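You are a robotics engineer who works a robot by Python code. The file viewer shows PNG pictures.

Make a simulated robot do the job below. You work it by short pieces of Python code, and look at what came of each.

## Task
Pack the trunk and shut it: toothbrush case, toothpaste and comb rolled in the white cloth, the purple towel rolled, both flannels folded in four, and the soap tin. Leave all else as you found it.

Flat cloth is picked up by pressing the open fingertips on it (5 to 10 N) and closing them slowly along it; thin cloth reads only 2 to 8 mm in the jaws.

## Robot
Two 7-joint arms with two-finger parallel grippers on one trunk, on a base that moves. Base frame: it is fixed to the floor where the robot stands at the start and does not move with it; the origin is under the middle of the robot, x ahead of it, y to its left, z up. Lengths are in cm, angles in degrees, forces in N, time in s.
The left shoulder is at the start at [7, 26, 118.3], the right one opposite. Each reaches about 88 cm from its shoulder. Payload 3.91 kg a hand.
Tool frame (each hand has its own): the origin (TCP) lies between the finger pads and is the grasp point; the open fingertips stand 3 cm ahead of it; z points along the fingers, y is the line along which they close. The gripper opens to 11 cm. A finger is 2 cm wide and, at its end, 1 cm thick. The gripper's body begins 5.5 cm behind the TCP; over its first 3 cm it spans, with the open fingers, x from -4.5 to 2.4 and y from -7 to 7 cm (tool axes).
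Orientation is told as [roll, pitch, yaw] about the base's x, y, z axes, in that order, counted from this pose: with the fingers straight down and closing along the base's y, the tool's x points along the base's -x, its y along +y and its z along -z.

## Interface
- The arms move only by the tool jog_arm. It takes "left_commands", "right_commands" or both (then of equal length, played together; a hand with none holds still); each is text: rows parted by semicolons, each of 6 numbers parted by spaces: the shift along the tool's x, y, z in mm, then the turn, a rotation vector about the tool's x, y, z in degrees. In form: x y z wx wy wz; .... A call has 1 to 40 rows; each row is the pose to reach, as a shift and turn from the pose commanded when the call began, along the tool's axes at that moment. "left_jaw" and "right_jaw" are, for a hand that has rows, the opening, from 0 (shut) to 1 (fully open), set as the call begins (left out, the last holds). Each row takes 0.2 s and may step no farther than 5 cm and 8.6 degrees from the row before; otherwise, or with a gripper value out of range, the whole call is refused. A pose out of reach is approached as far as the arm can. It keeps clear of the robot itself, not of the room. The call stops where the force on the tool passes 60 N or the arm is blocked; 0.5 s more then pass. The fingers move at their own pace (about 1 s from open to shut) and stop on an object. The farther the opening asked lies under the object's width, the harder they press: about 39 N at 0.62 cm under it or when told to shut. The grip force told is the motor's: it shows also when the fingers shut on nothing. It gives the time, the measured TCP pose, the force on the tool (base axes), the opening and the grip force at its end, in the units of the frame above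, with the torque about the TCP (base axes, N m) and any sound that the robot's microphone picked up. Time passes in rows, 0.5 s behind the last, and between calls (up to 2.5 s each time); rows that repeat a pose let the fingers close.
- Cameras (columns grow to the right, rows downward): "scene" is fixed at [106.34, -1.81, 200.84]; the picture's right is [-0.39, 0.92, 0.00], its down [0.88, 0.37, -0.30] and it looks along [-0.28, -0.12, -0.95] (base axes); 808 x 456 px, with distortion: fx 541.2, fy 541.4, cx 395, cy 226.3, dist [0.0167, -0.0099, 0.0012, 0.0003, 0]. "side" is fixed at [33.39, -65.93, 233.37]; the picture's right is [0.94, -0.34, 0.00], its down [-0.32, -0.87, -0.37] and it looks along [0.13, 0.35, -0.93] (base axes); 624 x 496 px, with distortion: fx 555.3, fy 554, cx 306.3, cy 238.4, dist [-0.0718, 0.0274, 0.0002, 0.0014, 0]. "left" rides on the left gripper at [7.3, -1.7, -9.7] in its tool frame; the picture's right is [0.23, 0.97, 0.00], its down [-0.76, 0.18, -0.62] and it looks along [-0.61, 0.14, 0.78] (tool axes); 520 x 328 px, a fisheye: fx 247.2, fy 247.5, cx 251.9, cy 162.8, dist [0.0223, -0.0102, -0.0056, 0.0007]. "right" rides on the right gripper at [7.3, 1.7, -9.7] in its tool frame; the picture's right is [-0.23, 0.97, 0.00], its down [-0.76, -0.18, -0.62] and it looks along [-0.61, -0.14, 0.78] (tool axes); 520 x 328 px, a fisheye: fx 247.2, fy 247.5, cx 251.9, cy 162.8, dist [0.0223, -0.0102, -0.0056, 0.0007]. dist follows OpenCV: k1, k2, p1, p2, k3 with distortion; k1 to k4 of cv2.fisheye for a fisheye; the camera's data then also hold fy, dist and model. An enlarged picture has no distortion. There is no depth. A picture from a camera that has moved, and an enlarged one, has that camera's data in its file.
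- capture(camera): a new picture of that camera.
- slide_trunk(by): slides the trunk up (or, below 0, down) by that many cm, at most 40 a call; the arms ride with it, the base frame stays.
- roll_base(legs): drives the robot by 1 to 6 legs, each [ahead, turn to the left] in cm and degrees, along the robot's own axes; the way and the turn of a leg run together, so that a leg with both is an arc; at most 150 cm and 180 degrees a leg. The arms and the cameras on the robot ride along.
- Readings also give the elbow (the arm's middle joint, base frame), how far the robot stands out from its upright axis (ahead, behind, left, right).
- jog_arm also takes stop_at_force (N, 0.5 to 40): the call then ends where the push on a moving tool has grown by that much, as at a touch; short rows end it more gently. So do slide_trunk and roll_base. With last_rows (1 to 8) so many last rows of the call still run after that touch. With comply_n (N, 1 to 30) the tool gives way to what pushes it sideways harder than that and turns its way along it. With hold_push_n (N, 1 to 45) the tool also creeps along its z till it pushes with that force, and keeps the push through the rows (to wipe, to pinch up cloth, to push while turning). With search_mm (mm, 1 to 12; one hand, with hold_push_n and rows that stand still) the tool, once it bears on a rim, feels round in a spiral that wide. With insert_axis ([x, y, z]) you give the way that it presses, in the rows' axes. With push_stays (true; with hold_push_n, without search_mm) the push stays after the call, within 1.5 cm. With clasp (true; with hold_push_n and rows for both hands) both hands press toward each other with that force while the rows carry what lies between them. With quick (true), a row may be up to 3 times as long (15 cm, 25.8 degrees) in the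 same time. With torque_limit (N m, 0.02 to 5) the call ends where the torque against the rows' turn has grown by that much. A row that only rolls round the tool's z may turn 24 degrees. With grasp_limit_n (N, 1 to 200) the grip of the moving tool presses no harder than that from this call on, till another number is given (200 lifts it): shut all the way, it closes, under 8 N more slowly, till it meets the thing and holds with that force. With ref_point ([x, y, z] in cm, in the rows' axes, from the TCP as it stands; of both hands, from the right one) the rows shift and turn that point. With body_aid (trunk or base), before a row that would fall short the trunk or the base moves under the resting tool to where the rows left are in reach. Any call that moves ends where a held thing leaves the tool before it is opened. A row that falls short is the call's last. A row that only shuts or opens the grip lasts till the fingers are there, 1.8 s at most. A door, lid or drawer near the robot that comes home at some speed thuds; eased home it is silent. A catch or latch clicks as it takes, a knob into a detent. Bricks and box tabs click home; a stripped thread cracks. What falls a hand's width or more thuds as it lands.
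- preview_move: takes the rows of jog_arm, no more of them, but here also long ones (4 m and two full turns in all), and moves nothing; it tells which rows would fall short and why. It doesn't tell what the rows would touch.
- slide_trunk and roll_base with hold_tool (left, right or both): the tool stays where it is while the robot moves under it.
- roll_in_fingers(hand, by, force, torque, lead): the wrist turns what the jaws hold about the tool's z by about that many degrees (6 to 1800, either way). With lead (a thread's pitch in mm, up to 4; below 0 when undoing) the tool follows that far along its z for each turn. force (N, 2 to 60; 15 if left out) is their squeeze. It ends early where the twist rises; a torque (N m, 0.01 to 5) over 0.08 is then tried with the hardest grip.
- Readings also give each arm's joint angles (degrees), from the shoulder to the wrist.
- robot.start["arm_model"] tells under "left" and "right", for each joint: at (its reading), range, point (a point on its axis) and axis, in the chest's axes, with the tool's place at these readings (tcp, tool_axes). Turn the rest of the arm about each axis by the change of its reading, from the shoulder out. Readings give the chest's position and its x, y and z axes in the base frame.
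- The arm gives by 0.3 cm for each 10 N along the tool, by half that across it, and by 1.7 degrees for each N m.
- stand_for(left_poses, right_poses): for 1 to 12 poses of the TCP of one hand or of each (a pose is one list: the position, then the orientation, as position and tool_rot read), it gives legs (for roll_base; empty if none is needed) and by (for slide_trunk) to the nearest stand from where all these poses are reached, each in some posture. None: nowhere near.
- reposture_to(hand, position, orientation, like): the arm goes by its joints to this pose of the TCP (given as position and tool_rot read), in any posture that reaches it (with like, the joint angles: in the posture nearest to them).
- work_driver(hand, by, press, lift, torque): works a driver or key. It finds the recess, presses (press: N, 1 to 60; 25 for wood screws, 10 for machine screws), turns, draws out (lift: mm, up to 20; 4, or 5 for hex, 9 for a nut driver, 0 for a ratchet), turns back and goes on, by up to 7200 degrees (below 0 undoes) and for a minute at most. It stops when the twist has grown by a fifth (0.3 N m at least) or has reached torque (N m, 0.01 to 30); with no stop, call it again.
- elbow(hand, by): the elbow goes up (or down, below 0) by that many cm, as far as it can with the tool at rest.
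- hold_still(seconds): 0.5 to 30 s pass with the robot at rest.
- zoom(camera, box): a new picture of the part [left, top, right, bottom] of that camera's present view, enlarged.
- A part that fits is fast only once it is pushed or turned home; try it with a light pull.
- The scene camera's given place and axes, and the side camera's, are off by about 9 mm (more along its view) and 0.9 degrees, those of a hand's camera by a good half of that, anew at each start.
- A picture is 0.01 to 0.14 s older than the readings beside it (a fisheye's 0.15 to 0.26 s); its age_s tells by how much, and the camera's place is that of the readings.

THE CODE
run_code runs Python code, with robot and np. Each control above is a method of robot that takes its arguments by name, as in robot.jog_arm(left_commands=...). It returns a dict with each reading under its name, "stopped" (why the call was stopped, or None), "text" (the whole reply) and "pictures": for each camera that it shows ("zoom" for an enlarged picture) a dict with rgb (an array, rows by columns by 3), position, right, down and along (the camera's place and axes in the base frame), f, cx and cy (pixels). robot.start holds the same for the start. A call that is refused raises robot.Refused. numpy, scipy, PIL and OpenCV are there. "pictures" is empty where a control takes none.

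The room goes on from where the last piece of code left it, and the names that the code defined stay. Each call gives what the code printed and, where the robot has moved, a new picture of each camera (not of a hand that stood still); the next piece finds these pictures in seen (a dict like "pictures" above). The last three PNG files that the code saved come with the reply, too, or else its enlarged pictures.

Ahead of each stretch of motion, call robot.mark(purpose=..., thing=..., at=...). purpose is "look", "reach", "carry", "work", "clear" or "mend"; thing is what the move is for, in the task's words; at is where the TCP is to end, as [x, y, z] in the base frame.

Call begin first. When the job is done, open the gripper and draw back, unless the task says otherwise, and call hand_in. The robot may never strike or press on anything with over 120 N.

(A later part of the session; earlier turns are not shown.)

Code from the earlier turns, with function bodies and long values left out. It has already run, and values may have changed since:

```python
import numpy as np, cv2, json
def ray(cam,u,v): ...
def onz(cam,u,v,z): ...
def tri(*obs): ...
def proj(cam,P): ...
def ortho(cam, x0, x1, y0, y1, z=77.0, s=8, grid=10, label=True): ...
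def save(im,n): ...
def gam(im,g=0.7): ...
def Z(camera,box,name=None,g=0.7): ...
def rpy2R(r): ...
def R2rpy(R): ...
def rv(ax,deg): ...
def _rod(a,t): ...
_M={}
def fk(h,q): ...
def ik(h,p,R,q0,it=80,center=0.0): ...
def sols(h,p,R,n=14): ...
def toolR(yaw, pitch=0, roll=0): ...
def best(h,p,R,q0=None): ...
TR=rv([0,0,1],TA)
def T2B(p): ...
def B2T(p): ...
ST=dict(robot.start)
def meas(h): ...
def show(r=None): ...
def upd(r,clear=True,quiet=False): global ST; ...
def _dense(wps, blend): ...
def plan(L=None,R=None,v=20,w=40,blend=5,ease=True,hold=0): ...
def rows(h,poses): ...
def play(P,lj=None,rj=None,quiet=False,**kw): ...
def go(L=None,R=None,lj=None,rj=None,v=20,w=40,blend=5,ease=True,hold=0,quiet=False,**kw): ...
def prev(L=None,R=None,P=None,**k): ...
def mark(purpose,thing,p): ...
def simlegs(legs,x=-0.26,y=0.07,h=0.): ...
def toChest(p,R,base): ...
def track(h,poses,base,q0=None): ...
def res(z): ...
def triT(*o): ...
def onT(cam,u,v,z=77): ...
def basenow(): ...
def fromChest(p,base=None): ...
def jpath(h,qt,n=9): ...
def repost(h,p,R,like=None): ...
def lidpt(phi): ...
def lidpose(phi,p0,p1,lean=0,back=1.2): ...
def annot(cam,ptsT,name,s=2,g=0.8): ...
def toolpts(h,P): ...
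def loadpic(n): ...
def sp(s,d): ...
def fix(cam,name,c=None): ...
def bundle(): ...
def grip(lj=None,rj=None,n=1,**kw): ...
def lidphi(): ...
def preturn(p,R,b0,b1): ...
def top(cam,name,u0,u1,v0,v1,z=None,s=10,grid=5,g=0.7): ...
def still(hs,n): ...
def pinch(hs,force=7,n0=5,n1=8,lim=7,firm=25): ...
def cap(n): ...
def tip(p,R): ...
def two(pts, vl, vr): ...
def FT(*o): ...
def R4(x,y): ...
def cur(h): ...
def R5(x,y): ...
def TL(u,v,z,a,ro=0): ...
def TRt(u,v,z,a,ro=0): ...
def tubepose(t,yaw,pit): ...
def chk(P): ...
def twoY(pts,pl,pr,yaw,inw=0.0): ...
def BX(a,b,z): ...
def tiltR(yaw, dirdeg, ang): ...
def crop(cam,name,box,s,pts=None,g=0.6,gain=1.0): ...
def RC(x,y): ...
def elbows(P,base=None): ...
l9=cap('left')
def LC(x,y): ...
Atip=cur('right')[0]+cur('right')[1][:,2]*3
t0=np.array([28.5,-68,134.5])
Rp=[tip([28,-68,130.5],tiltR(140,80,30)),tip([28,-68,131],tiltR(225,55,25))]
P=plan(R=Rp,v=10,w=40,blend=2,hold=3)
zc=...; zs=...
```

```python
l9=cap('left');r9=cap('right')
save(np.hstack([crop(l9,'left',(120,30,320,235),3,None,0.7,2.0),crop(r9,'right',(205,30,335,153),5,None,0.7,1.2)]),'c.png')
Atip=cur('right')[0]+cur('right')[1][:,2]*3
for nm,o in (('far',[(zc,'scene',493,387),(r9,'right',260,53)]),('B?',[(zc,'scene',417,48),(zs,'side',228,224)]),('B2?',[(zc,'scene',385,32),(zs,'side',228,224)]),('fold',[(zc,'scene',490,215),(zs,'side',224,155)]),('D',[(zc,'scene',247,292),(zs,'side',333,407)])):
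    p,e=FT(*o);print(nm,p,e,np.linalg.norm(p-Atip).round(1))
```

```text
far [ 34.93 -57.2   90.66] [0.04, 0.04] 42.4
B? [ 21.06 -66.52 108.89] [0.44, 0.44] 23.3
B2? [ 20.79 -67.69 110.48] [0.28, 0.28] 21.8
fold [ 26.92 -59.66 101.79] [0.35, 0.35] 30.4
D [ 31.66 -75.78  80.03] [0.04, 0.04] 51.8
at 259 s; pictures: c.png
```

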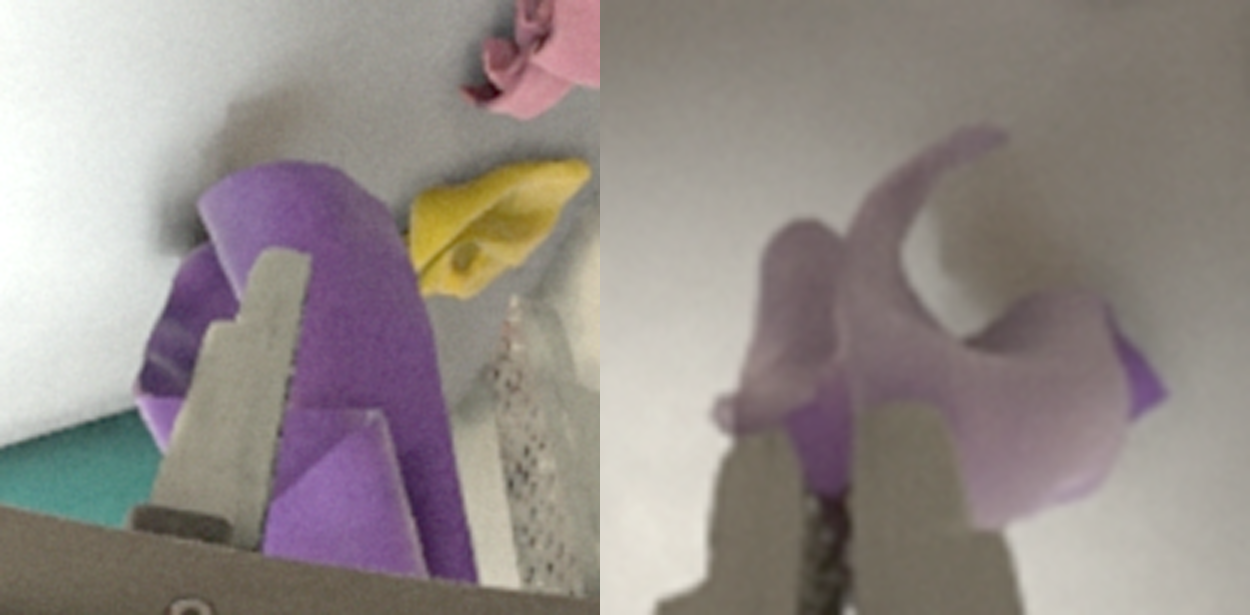

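```python
def LC(x,y): return (l9,'left',(x+.5)/3-.5+120,(y+.5)/3-.5+30)
def RC(x,y): return (r9,'right',(x-600+.5)/5-.5+205,(y+.5)/5-.5+30)
for nm,o in (('B',[LC(138,397),(zs,'side',228,224)]),('B',[RC(720,413),(zs,'side',228,224)]),('B',[RC(720,413),LC(138,397)]),('fold',[LC(381,415),(zs,'side',224,155),(zc,'scene',490,215)])):
    p,e=FT(*o);print(nm,p,e,np.linalg.norm(p-Atip).round(1))
Bp=FT(LC(138,397),(zs,'side',228,224))[0]
print(proj(fix(zc,'scene'),T2B([Bp])))
zc2=Z('scene',[345,185,425,275],'b.png',0.55);zs2=Z('side',[385,160,450,235],'a.png',0.55)
print(proj(fix(zc2,'scene'),T2B([Bp])),proj(fix(zs2,'side'),T2B([Bp])))
```

```text
B [ 22.7  -63.71  99.04] [2.25, 2.25] 32.7
B [ 23.09 -62.92 103.44] [2.09, 2.09] 28.5
B [ 20.93 -60.4   99.97] [0.88, 0.88] 32.8
fold [ 27.58 -59.63 103.66] [1.53, 1.5, 0.23] 28.6
[[448.67 141.97]]
[[448.13 246.02]] [[157.42 311.62]]
at 259 s; pictures: b.png, a.png
```

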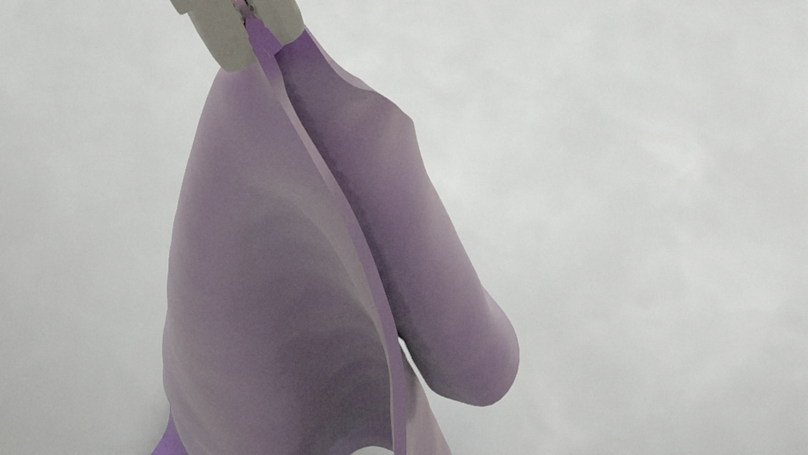

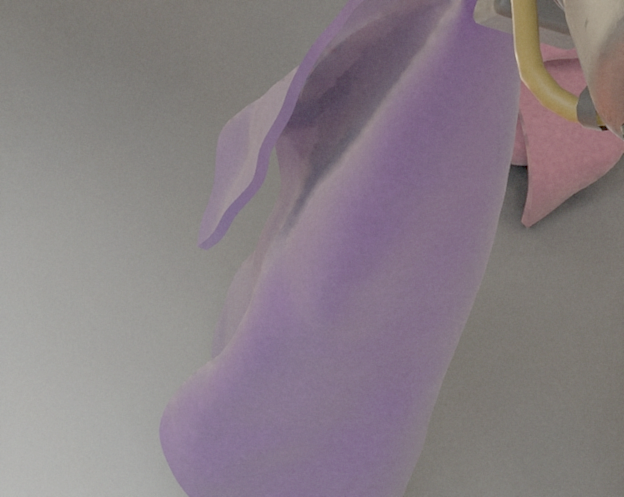

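```python
l9=cap('left');r9=cap('right');zc2=Z('scene',[345,185,425,275]);zs2=Z('side',[385,160,450,235])
save(np.hstack([gam(zc2['rgb'][:,130:600],0.55),gam(zs2['rgb'][:455,130:600],0.55)]),'a.png')
save(np.hstack([crop(l9,'left',(120,30,320,235),3,None,0.7,2.0),crop(r9,'right',(205,30,335,153),5,None,0.7,1.2)]),'c.png')
```

```text
at 259 s; pictures: a.png, c.png
```

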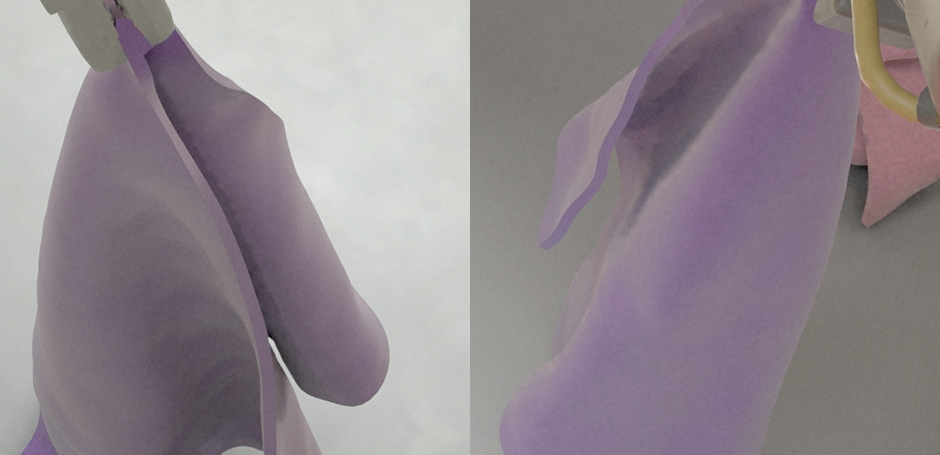

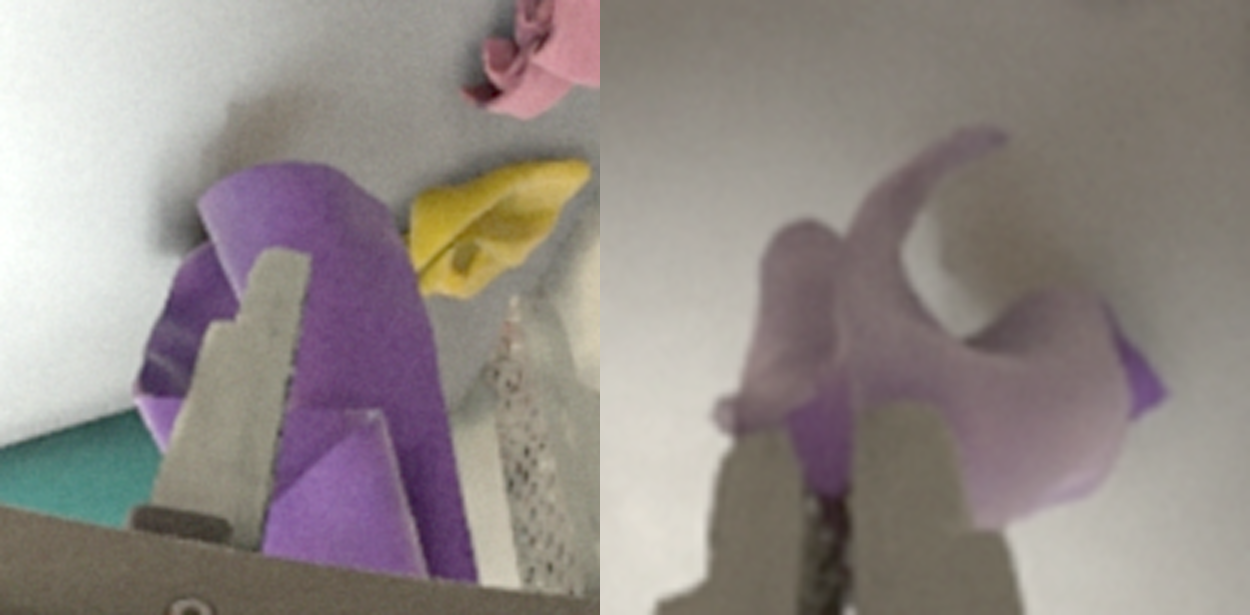

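```python
zs2f=fix(zs2,'side')
E=np.array([onT(zs2f,204,246,z) for z in np.arange(96,116,2.)]);E2=np.array([onT(zs2f,220,135,z) for z in np.arange(96,116,2.)])
print(np.c_[E,np.linalg.norm(E-Atip,axis=1)])
im=gam(zc2['rgb'],0.55).copy()
for uv in proj(fix(zc2,'scene'),T2B(np.r_[E,E2])):cv2.circle(im,(int(uv[0]),int(uv[1])),4,(0,255,0),1)
save(im,'a.png')
save(np.hstack([crop(l9,'left',(120,30,320,235),3,np.r_[E,E2],0.7,2.0),crop(r9,'right',(205,30,335,153),5,np.r_[E,E2],0.7,1.2)]),'c.png')
```

```text
[[ 27.13 -60.95  96.    35.76]
 [ 26.34 -61.65  98.    33.7 ]
 [ 25.54 -62.35 100.    31.65]
 [ 24.75 -63.05 102.    29.65]
 [ 23.96 -63.76 104.    27.68]
 [ 23.17 -64.46 106.    25.75]
 [ 22.37 -65.16 108.    23.89]
 [ 21.58 -65.86 110.    22.11]
 [ 20.79 -66.56 112.    20.41]
 [ 20.   -67.27 114.    18.84]]
at 259 s; pictures: a.png, c.png
```

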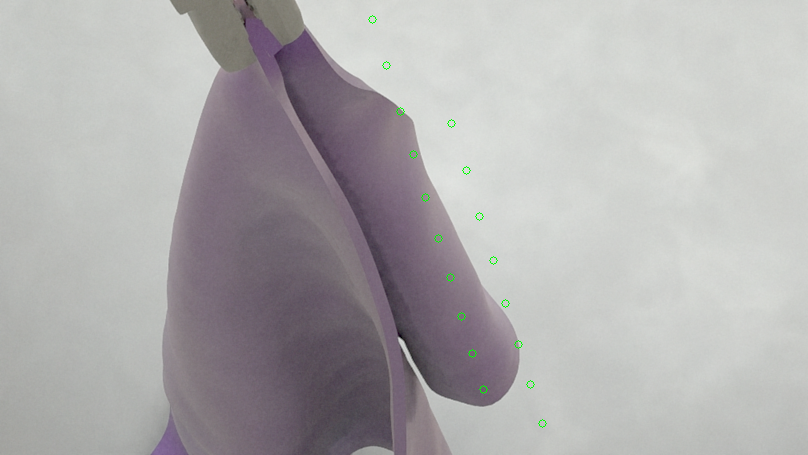

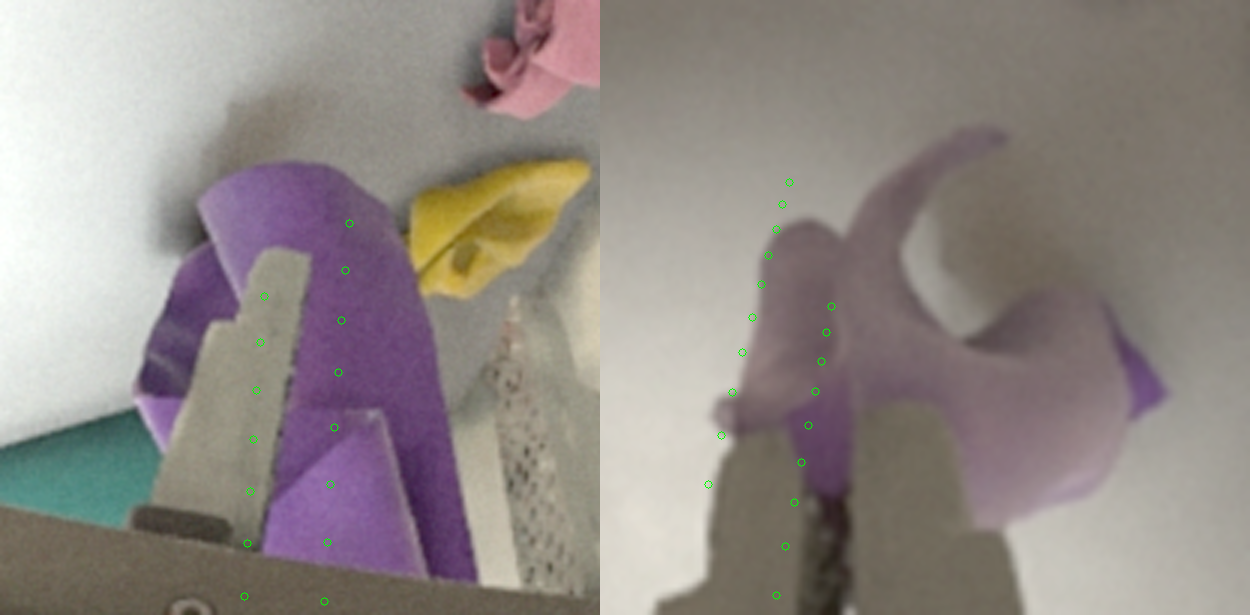

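```python
def frame(z,x):
    z=np.array(z,float);z/=np.linalg.norm(z);x=np.array(x,float);x-=z*(x@z);x/=np.linalg.norm(x);return np.stack([x,np.cross(z,x),z],1)
def az(a,el=0): a,el=np.radians([a,el]);return np.array([np.cos(a)*np.cos(el),np.sin(a)*np.cos(el),np.sin(el)])
p,R=cur('right');Rr=rv([0,0,1],-80)@R;ta=np.array([30,-69,133.5])
Bexp=ta+rv([0,0,1],-80)@(np.array([23.55,-64.1,105])-Atip);print(Bexp)
Rg=frame(az(-35,-15),[0,0,-1])
Lp=[tip(Bexp-Rg[:,2]*11+[0,0,1],Rg)]
P=plan(L=Lp,R=[tip(ta,Rr)],v=10,w=30,hold=2);elbows(P)
if chk(P):
    mark('reach','purple towel second corner',Bexp);play(P)
```

```text
[ 33.03 -63.99 107.44]
left elbow v range -17.0 -13.0 end [  3. -17. 122.] [  50.   41. -104.  126.   43.  -41.   39.]
right elbow v range -99.0 -85.0 end [  9. -85. 165.] [ 131.   -6. -114.   88.  -76.   19.   33.]
t 263.1 stopped None | base [-27.26 -65.81] 7.6 chest z 141.42
  l [ 21.91 -56.18 112.06] z [ 0.79 -0.55 -0.26] x [-0.21  0.15 -0.97] F [0.16 0.48 0.3 ] w 4.01 g 0.0 q [  50   42 -103  126   43  -42   39] el [  3. -17. 121.]
  r [ 28.78 -68.51 136.24] z [ 0.38 -0.18 -0.91] x [ 0.74 -0.53  0.41] F [ 0.03 -0.51 -0.7 ] w 0.36 g 38.8 q [ 133   -6 -117   89  -72   21   34] el [  8. -85. 166.]
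  >> left joints allow a turn about the tool's z of: [210.0, -130.0] | right joints allow a turn about the tool's z of: [140.0, -160.0]
at 263 s; pictures: scene, right, left, side
```

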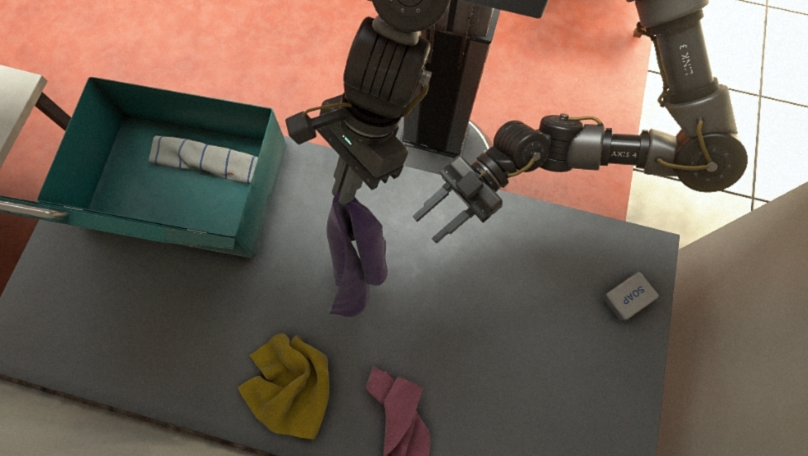

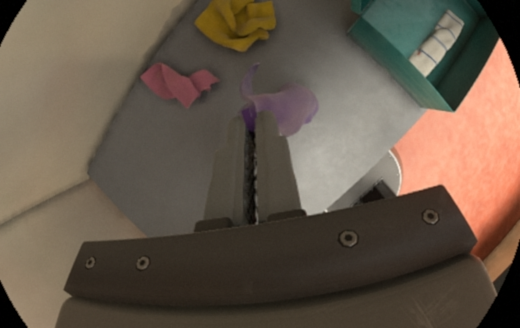

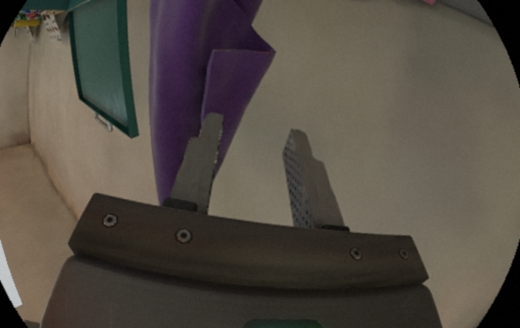

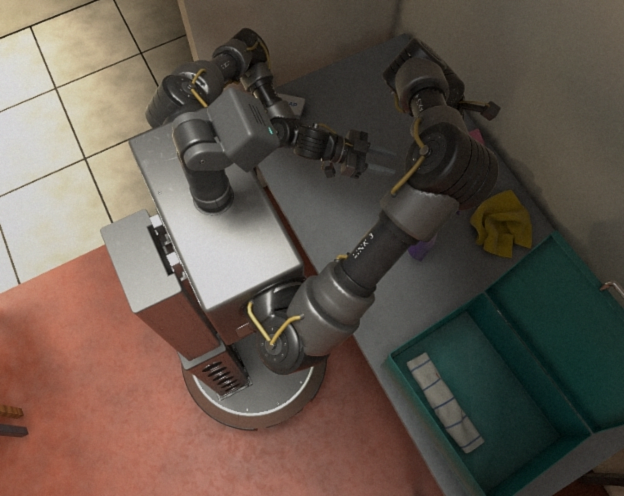

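```python
l9=cap('left');zc2=Z('scene',[315,190,405,325])
Atip=cur('right')[0]+cur('right')[1][:,2]*3
save(np.hstack([crop(l9,'left',(130,0,300,152),3,None,0.7,2.0),gam(zc2['rgb'][:,200:620],0.55)[:455].repeat(1,0) if zc2['rgb'].shape[0]==456 else np.pad(gam(zc2['rgb'][:,200:620],0.55),((0,1),(0,0),(0,0)))][:1]),'c.png')
lf=fix(l9,'left')
def onsphere(cam,u,v,c,r):
    o,d=ray(cam,u,v);o=B2T(o);d=d@TR;b=d@(o-c);q=b*b-((o-c)@(o-c)-r*r);return [o+d*(-b+s*np.sqrt(max(q,0))) for s in(-1,1)]
o,d=ray(lf,211,49);E=np.array([B2T(o+d*t) for t in np.arange(16,32,2.)])
o,d=ray(lf,275,53);E2=np.array([B2T(o+d*t) for t in np.arange(20,36,2.)])
print(np.c_[E,np.linalg.norm(E-Atip,axis=1)],np.c_[E2,np.linalg.norm(E2-Atip,axis=1)])
im=gam(zc2['rgb'],0.55).copy()
for i,uv in enumerate(proj(fix(zc2,'scene'),T2B(np.r_[E,E2]))):cv2.circle(im,(int(uv[0]),int(uv[1])),3,(0,255,0) if i<8 else (255,0,0),1)
save(im,'a.png')
```

```text
[[ 23.17 -61.6  106.68  28.66]
 [ 24.68 -62.92 106.62  28.08]
 [ 26.18 -64.24 106.56  27.64]
 [ 27.69 -65.55 106.51  27.33]
 [ 29.19 -66.87 106.45  27.17]
 [ 30.7  -68.18 106.39  27.15]
 [ 32.2  -69.5  106.33  27.29]
 [ 33.71 -70.82 106.27  27.56]] [[ 28.92 -60.14 105.83  29.11]
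 [ 30.69 -61.04 105.69  28.96]
 [ 32.47 -61.95 105.56  28.96]
 [ 34.25 -62.86 105.43  29.09]
 [ 36.03 -63.76 105.3   29.35]
 [ 37.81 -64.67 105.17  29.75]
 [ 39.58 -65.57 105.03  30.28]
 [ 41.36 -66.48 104.9   30.92]]
at 266 s; pictures: c.png, a.png
```

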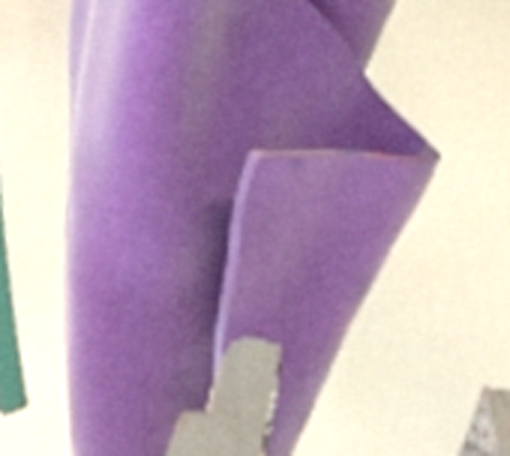

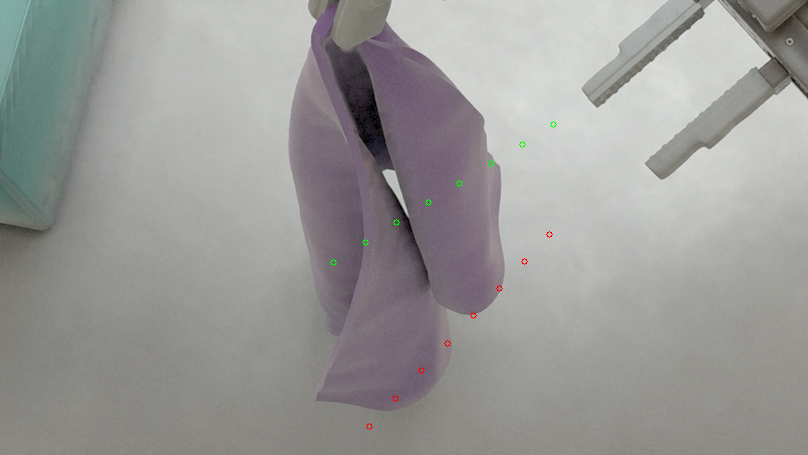

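```python
Bp=np.array([26.1,-64.15,106.6]);Rg=frame(az(0,-15),[0,0,-1])
tB=Bp+az(18)*2.3+[0,0,1.6]
P=plan(L=[tip(tB-az(12)*5.5+[0,0,0.7],Rg)],v=8,w=30);elbows(P)
if chk(P):
    play(P,lj=3.8)
    l9=cap('left');zc2=Z('scene',[315,190,425,305],'a.png',0.55)
    save(crop(l9,'left',(170,20,340,180),3,[Bp,Bp+az(18)*6.7-[0,0,1]],0.7,2.0),'c.png')
```

```text
left elbow v range -45.0 -18.0 end [-12. -45. 105.] [ 12.  -4. -71. 110.  84. -31. -27.]
t 267.7 stopped None | base [-27.26 -65.81] 7.6 chest z 141.53
  l [ 20.02 -64.63 109.7 ] z [ 0.97  0.   -0.25] x [-0.25  0.01 -0.97] F [0.42 0.15 0.4 ] w 3.7 g 0.0 q [ 12  -4 -71 110  84 -30 -27] el [-12. -45. 105.]
  r [ 28.79 -68.52 136.22] z [ 0.38 -0.18 -0.91] x [ 0.74 -0.53  0.41] F [-0.35 -0.36 -0.4 ] w 0.36 g 39.0 q [ 133   -6 -117   89  -72   21   34] el [  8. -85. 166.]
  >> left joints allow a turn about the tool's z of: [140.0, -120.0]
at 268 s; pictures: scene, left, side, a.png, c.png
```

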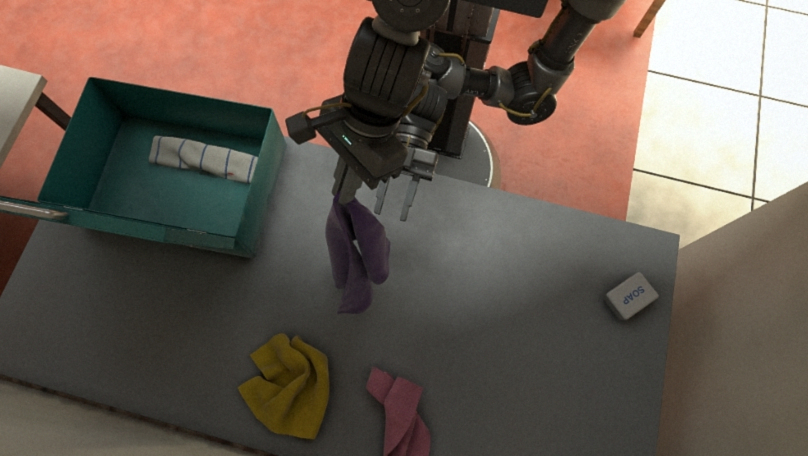

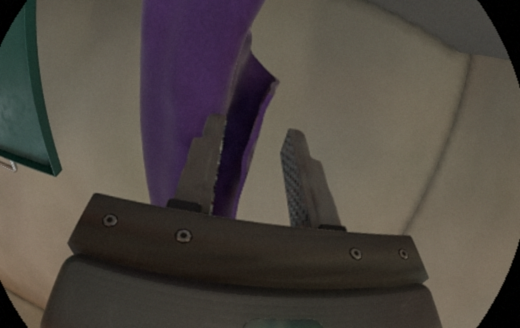

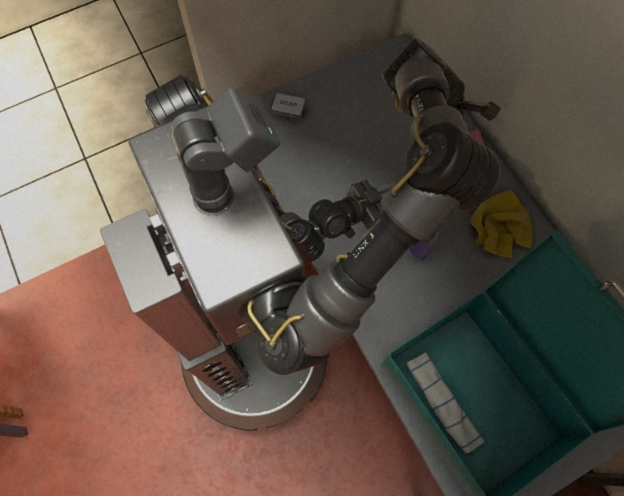

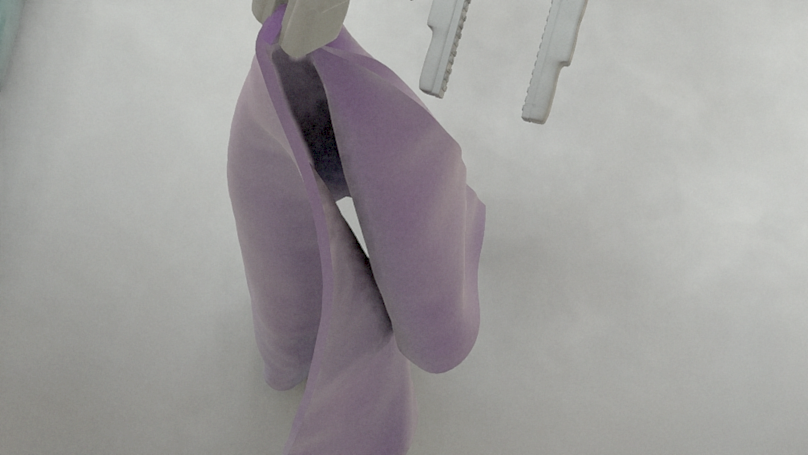

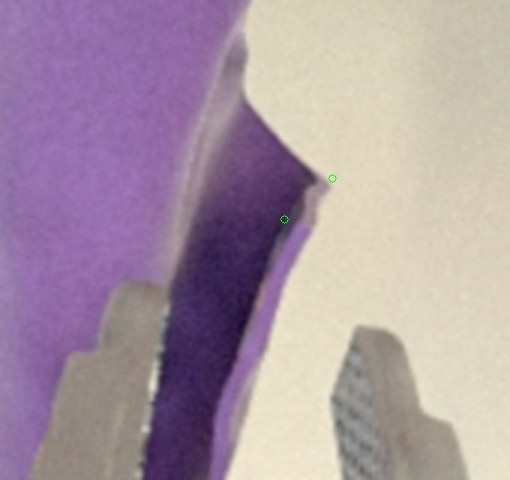

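```python
Bn,e=FT((zc2,'scene',485,205),(l9,'left',(303+.5)/3-.5+170,(226+.5)/3-.5+20));print(Bn,e)
tB=Bn+az(12)*2.4+[0,0,1.5];Rg=frame(az(-2,-15),[0,0,-1])
P=plan(L=[tip(tB,Rg)],v=5,w=30);elbows(P)
if chk(P):
    play(P)
    l9=cap('left');zc2=Z('scene',[315,190,425,305],'a.png',0.55)
```

```text
[ 26.63 -63.41 106.72] [0.16, 0.16]
left elbow v range -45.0 -42.0 end [ -7. -42. 106.] [ 18.   1. -67. 104.  74. -39. -14.]
t 269.9 stopped None | base [-27.26 -65.81] 7.6 chest z 141.51
  l [ 26.12 -62.84 108.98] z [ 0.96 -0.03 -0.26] x [-0.26  0.   -0.97] F [ 0.09 -0.11  0.2 ] w 3.7 g 0.2 q [ 11  -3 -56 106  64 -34 -18] el [-11. -44. 105.]
  r [ 28.8  -68.54 136.23] z [ 0.38 -0.18 -0.91] x [ 0.74 -0.53  0.41] F [ 0.23 -0.53 -0.7 ] w 0.36 g 38.6 q [ 133   -6 -117   89  -72   21   34] el [  8. -85. 166.]
  >> left joints allow a turn about the tool's z of: [160.0, -60.0]
at 270 s; pictures: scene, left, side, a.png
```

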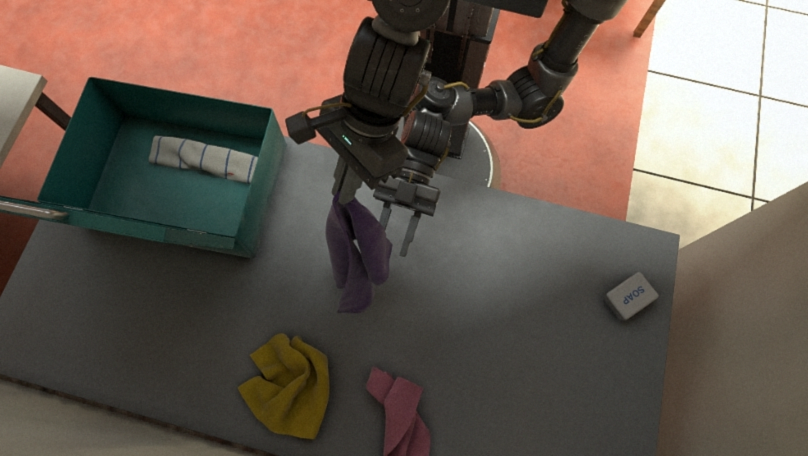

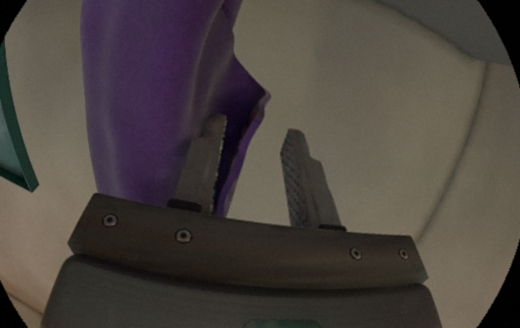

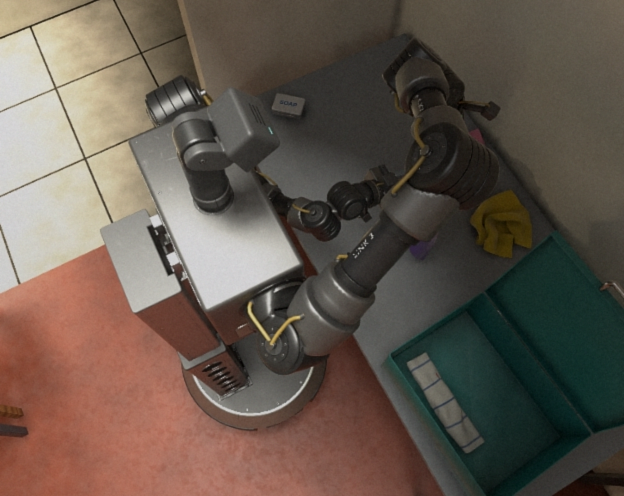

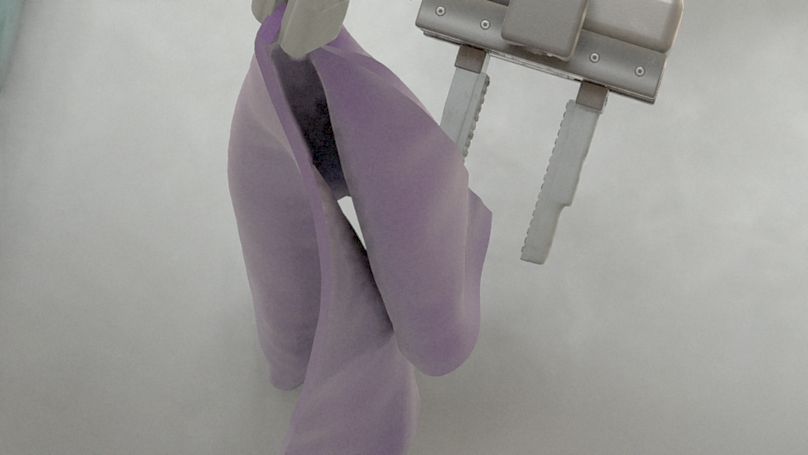

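```python
p,R=cur('left')
go(L=[(p+R[:,2]*0.5,R)],v=4,quiet=True)
grip(lj=0,grasp_limit_n=200,quiet=True);print(ST['left_grip_width'],ST['left_finger_force'])
def tipof(h): p,R=cur(h);return p+R[:,2]*3
print(tipof('left'),tipof('right'),np.linalg.norm(tipof('left')-tipof('right')))
Lp=[tip([33,-55,114],frame(az(-15,-22),[0,0.5,-1])),tip([36,-53,127],toolR(-90,55,-15))]
Rp=[tip([33,-72,131],tiltR(125,0,35)),tip([36,-76.5,127],toolR(90,55,15))]
P=plan(L=Lp,R=Rp,v=10,w=30);elbows(P);print(chk(P),[round(np.linalg.norm(a[0]+a[1][:,2]*3-b[0]-b[1][:,2]*3),1) for a,b in zip(P['left'],P['right'])])
```

```text
0.3 39.3
[ 29.47 -62.95 108.05] [ 29.97 -69.05 133.48] 26.151149796726475
left elbow v range -53.0 -28.0 end [  3. -53. 114.] [  35.  -22.   10.  120.  -46. -101.  -49.]
right elbow v range -102.0 -86.0 end [  13. -102.  156.] [ 116.   19. -117.  119.  -59.  -43.  103.]
16 left hand would fall short: row 12 (row 12: the arm would meet the robot's body; short by 1.5 cm and 5.0 degrees; another posture of the arm reaches the last pose; with body_aid the robot looks for a place from which the rows are in reach)
False [np.float64(25.8), np.float64(25.1), np.float64(24.4), np.float64(24.0), np.float64(23.7), np.float64(23.3), np.float64(23.0), np.float64(22.6), np.float64(22.2), np.float64(21.9), np.float64(21.8), np.float64(21.9), np.float64(22.1), np.float64(22.6), np.float64(23.2), np.float64(23.5)]
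at 272 s; pictures: scene, left, side
```

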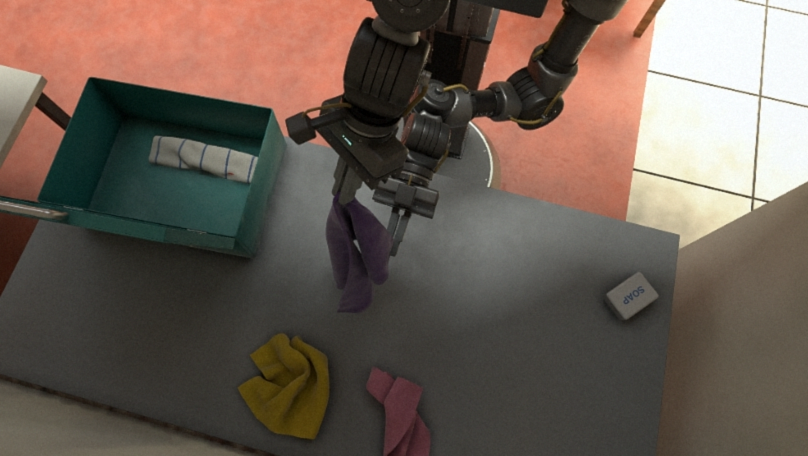

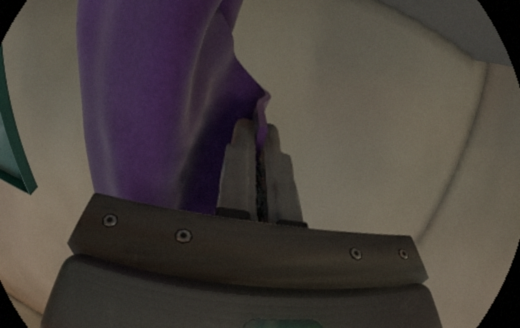

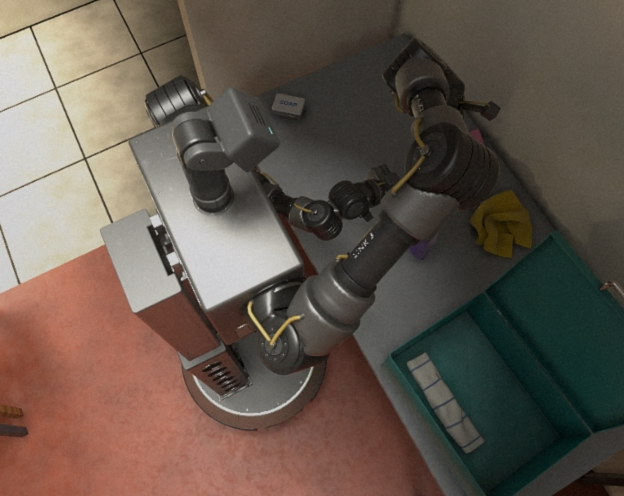

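```python
def simq(h,poses,q=None,base=None):
    q=np.array(ST[h+'_joint angles']) if q is None else q;rg=_M[h][5];m=99;emax=0
    for p,R in poses:
        q,e,J=ik(h,*toChest(p,R,base or basenow()),q,it=15);m=min(m,np.min(np.minimum(q-rg[:,0],rg[:,1]-q)));emax=max(emax,e)
    return q.round(),round(m),round(emax,2),fromChest(J[3],base).round()
cands=[]
for a1,e1 in ((-45,-15),(-65,-15),(-65,-30)):
  for pe,ln in ((35,-35),(45,-30)):
    Lp=[tip([32,-56,111],frame(az(a1,e1),[0,0,-1])),tip([36,-52.5,121],toolR(-90,pe,ln-15)),tip([39,-52.5,127],toolR(-90,pe,ln))]
    Rp=[tip([31,-70.5,131.5],tiltR(135,-5,28)),tip([35,-74.5,129],tiltR(110,20,38)),tip([39,-77.3,127],toolR(90,pe,-ln))]
    P=plan(L=Lp,R=Rp,v=10,w=35)
    d=max(np.linalg.norm(a[0]+a[1][:,2]*3-b[0]-b[1][:,2]*3) for a,b in zip(P['left'],P['right']))
    print(a1,e1,pe,ln,len(P['left']),round(d,1),simq('left',P['left']),simq('right',P['right']));cands.append(P)
```

```text
-45 -15 35 -35 19 26.0 (array([ 80.,  36., -60., 101., -69., -20.,  65.]), 15, np.float64(0.02), array([ 12., -20., 137.])) (array([ 108.,   36., -107.,  104.,  -39.,  -11.,   79.]), 12, np.float64(0.02), array([  11., -112.,  150.]))
-45 -15 45 -30 18 26.0 (array([ 79.,  34., -60., 108., -72., -36.,  69.]), 12, np.float64(0.02), array([ 12., -21., 137.])) (array([ 109.,   33., -109.,  110.,  -41.,  -27.,   83.]), 12, np.float64(0.02), array([  12., -110.,  151.]))
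-65 -15 35 -35 21 26.0 (array([ 81.,  36., -61., 101., -68., -20.,  66.]), 16, np.float64(0.02), array([ 12., -20., 138.])) (array([ 108.,   36., -107.,  104.,  -39.,  -11.,   79.]), 12, np.float64(0.02), array([  11., -112.,  150.]))
-65 -15 45 -30 21 26.0 (array([ 79.,  34., -62., 108., -70., -35.,  70.]), 14, np.float64(0.02), array([ 12., -20., 137.])) (array([ 109.,   33., -109.,  110.,  -41.,  -27.,   83.]), 12, np.float64(0.02), array([  12., -110.,  151.]))
-65 -30 35 -35 21 26.0 (array([ 77.,  34., -54., 101., -74., -22.,  64.]), 10, np.float64(0.01), array([ 12., -21., 136.])) (array([ 108.,   36., -107.,  104.,  -39.,  -11.,   79.]), 12, np.float64(0.02), array([  11., -112.,  150.]))
-65 -30 45 -30 20 26.0 (array([ 76.,  33., -55., 108., -75., -37.,  68.]), 9, np.float64(0.02), array([ 12., -21., 135.])) (array([ 109.,   33., -109.,  110.,  -41.,  -27.,   83.]), 12, np.float64(0.02), array([  12., -110.,  151.]))
at 272 s; pictures: none, as the robot has not moved
```

```python
P=cands[0]
if chk(P):
    mark('work','purple towel',P['left'][-1][0]);play(P)
    zc=Z('scene',[300,200,500,380],'a.png',0.55)
```

```text
t 276.4 stopped None | base [-27.26 -65.81] 7.6 chest z 141.6
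  l [ 37.3  -51.13 128.99] z [ 0.58 -0.47 -0.67] x [-0.    0.82 -0.57] F [ 0.55 -1.18 -0.1 ] w 0.29 g 38.7 q [ 80  36 -59 101 -70 -21  65] el [ 12. -20. 137.]
  r [ 37.27 -78.73 129.09] z [ 0.58  0.47 -0.67] x [ 0.   -0.82 -0.57] F [ 0.09  0.69 -0.1 ] w 0.36 g 39.3 q [ 108   36 -107  104  -39  -12   79] el [  11. -112.  150.]
  >> left joints allow a turn about the tool's z of: [250.0, -110.0] | right joints allow a turn about the tool's z of: [100.0, -260.0]
at 276 s; pictures: scene, right, left, side, a.png
```

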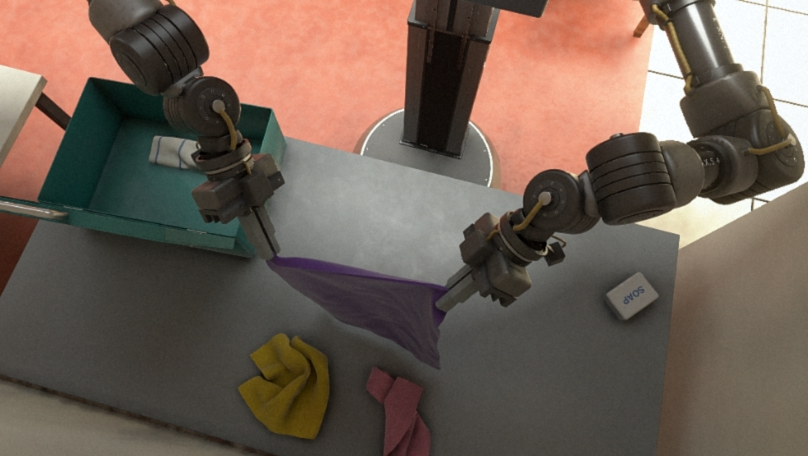

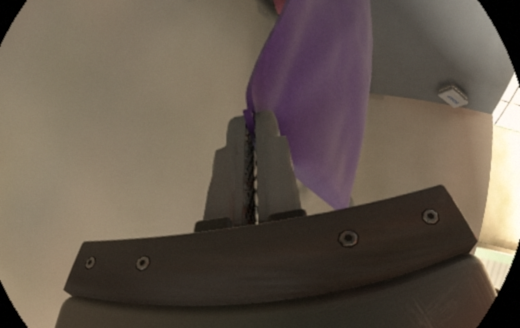

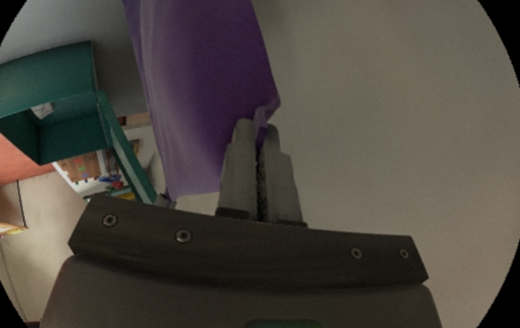

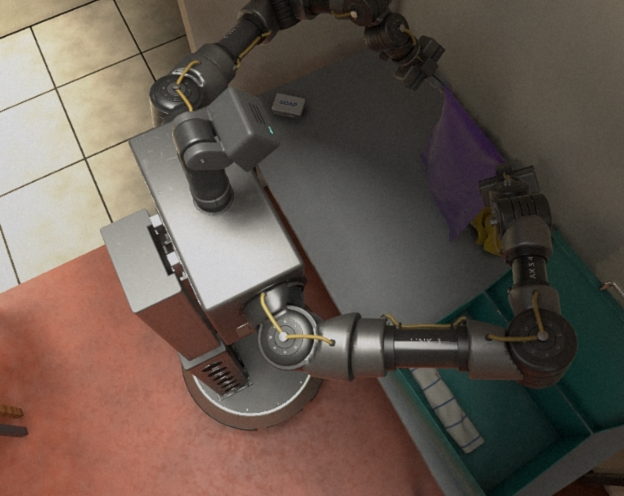

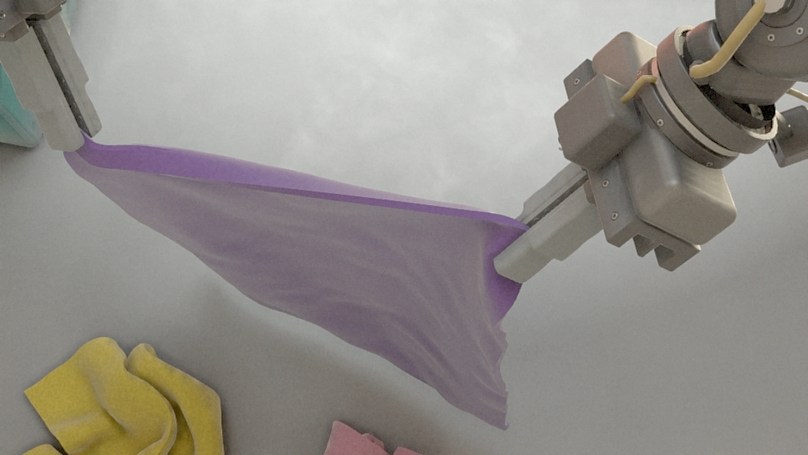

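```python
zs=Z('side',[405,70,525,255],'b.png',0.55)
s_=cap('scene');d_=cap('side')
print(FT((zc,'scene',507,428),(d_,'side',423,157)),FT((zc,'scene',262,303),(d_,'side',452,240)))
```

```text
(array([ 44.45, -47.69,  84.77]), [0.53, 0.53]) (array([ 40.14, -72.31,  76.72]), [1.87, 1.87])
at 279 s; pictures: b.png
```

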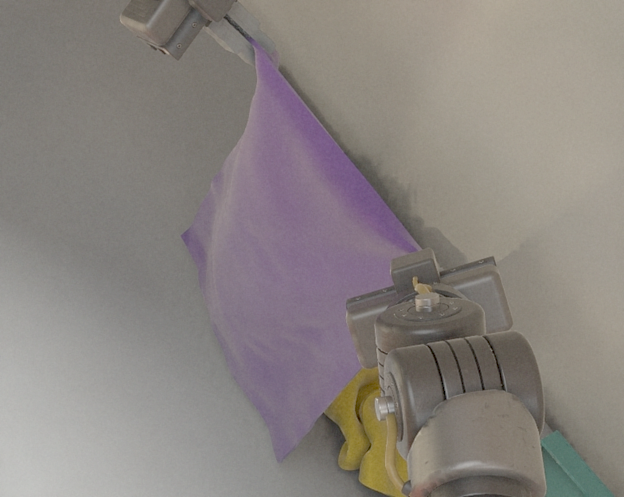

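```python
VL,VR=-52.6,-77.2
def HH(u,z,pit,ln,vl=None,vr=None):
    return tip([u,VL if vl is None else vl,z],toolR(-90,pit,-ln)),tip([u,VR if vr is None else vr,z],toolR(90,pit,ln))
def both(pts):
    W=[HH(*p) for p in pts];return dict(L=[w[0] for w in W],R=[w[1] for w in W])
W=both([(44.5,123.5,40,33),(38,118,36,30),(15,91,15,18)])
P=plan(**W,v=12,w=30,blend=3);print(simq('left',P['left']),simq('right',P['right']))
if chk(P):
    mark('work','purple towel',[6,-52.6,87]);play(P,quiet=True)
    upd(robot.roll_base(legs=[[-9,0]]),quiet=True)
    upd(robot.slide_trunk(by=-6.5))
```

```text
(array([ 45.,  37., -79., 112., -57., -44.,  53.]), 15, np.float64(0.01), array([  3., -20., 119.])) (array([  74.,   28., -124.,  113.,  -30.,  -39.,   69.]), 23, np.float64(0.01), array([  13., -107.,  130.]))
t 288.2 stopped None | base [-36.76 -65.38] 7.3 chest z 135.12
  l [  5.22 -51.55  87.31] z [ 0.26 -0.3  -0.92] x [ 0.01  0.95 -0.31] F [0.34 0.26 0.5 ] w 0.29 g 39.2 q [ 46  37 -80 112 -56 -44  53] el [ -6. -19. 113.]
  r [  5.16 -77.97  87.37] z [ 0.26  0.3  -0.92] x [-0.   -0.95 -0.31] F [ 0.27 -0.24  0.3 ] w 0.36 g 39.1 q [  74   28 -124  113  -30  -38   70] el [   4. -107.  124.]
at 288 s; pictures: scene, right, left, side
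```

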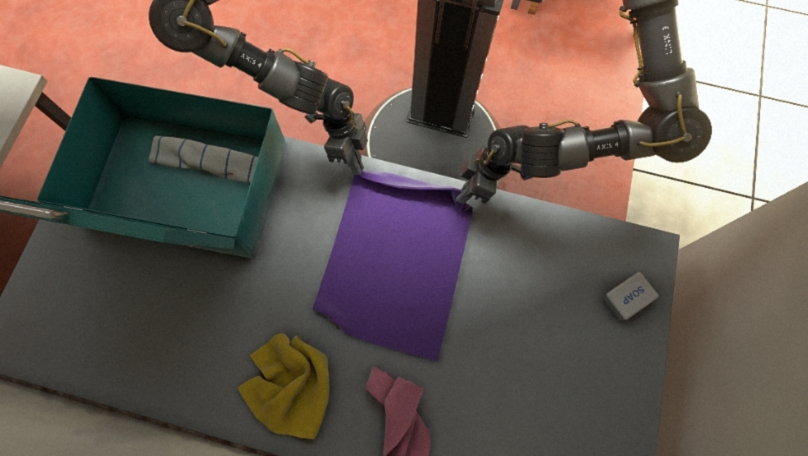

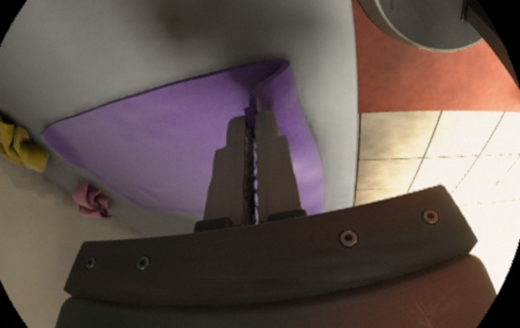

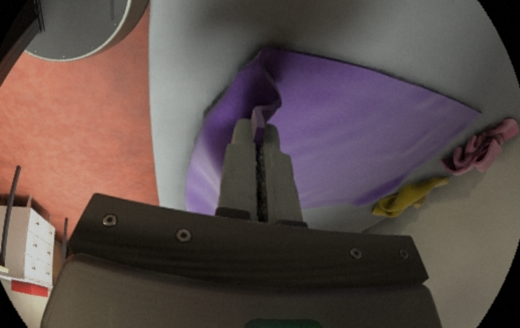

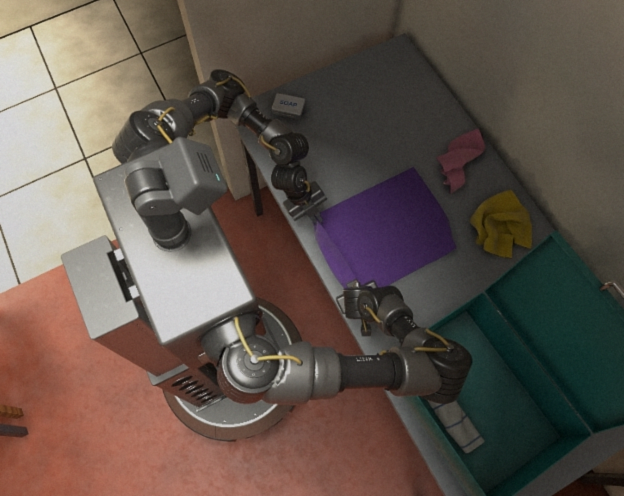

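```python
save(np.hstack([top(cap(n),n,-3,50,-86,-44,z=80.3,s=12,g=0.6) for n in('scene','side')]),'a.png')
zc=Z('scene',[295,150,495,375],'b.png',0.6)
```

```text
at 289 s; pictures: a.png, b.png
```

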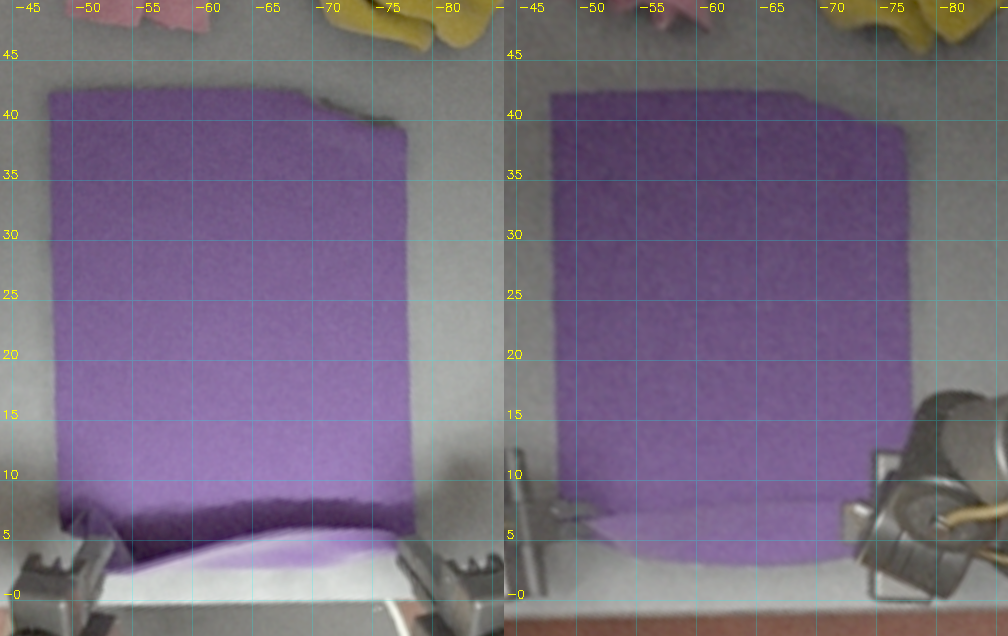

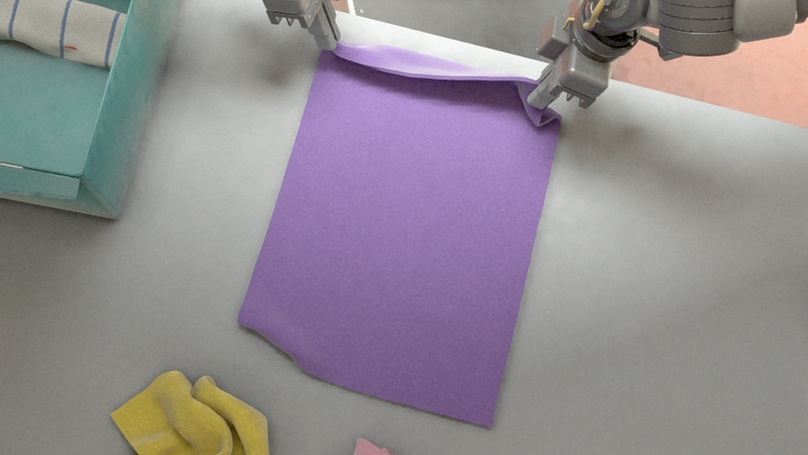

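```python
W=both([(5.3,83.8,0,10,-51.2,-75.8),(5.8,82.0,-28,5,-50.7,-75.5)])
P=plan(**W,v=4,w=30,blend=1);print(simq('left',P['left']),simq('right',P['right']))
if chk(P):
    mark('work','purple towel',W['L'][-1][0]);play(P)
    zc=Z('scene',[330,155,490,245],'b.png',0.6);zs=Z('side',[300,195,390,300],'a.png',0.6)
```

```text
(array([ 63.,  14., -95.,  62., -83.,   6.,  46.]), 1, np.float64(0.0), array([  4., -34., 118.])) (array([  76.,    4., -127.,   67.,  -57.,   28.,   65.]), 20, np.float64(0.0), array([  7., -92., 124.]))
t 291.1 stopped None | base [-36.76 -65.38] 7.3 chest z 134.98
  l [  7.31 -50.44  84.62] z [-0.47 -0.08 -0.88] x [ 0.    1.   -0.09] F [ 0.56 -0.38  0.5 ] w 0.27 g 38.6 q [  70   13 -111   67  -71   18   53] el [  6. -34. 121.]
  r [  7.28 -75.7   84.59] z [-0.47  0.07 -0.88] x [ 0.   -1.   -0.09] F [ 0.29 -0.85  0.1 ] w 0.36 g 39.0 q [  76    4 -126   67  -57   28   65] el [  7. -92. 124.]
  >> left joints allow a turn about the tool's z of: [240.0, -120.0] | right joints allow a turn about the tool's z of: [120.0, -250.0]
at 291 s; pictures: scene, right, left, side, b.png, a.png
```

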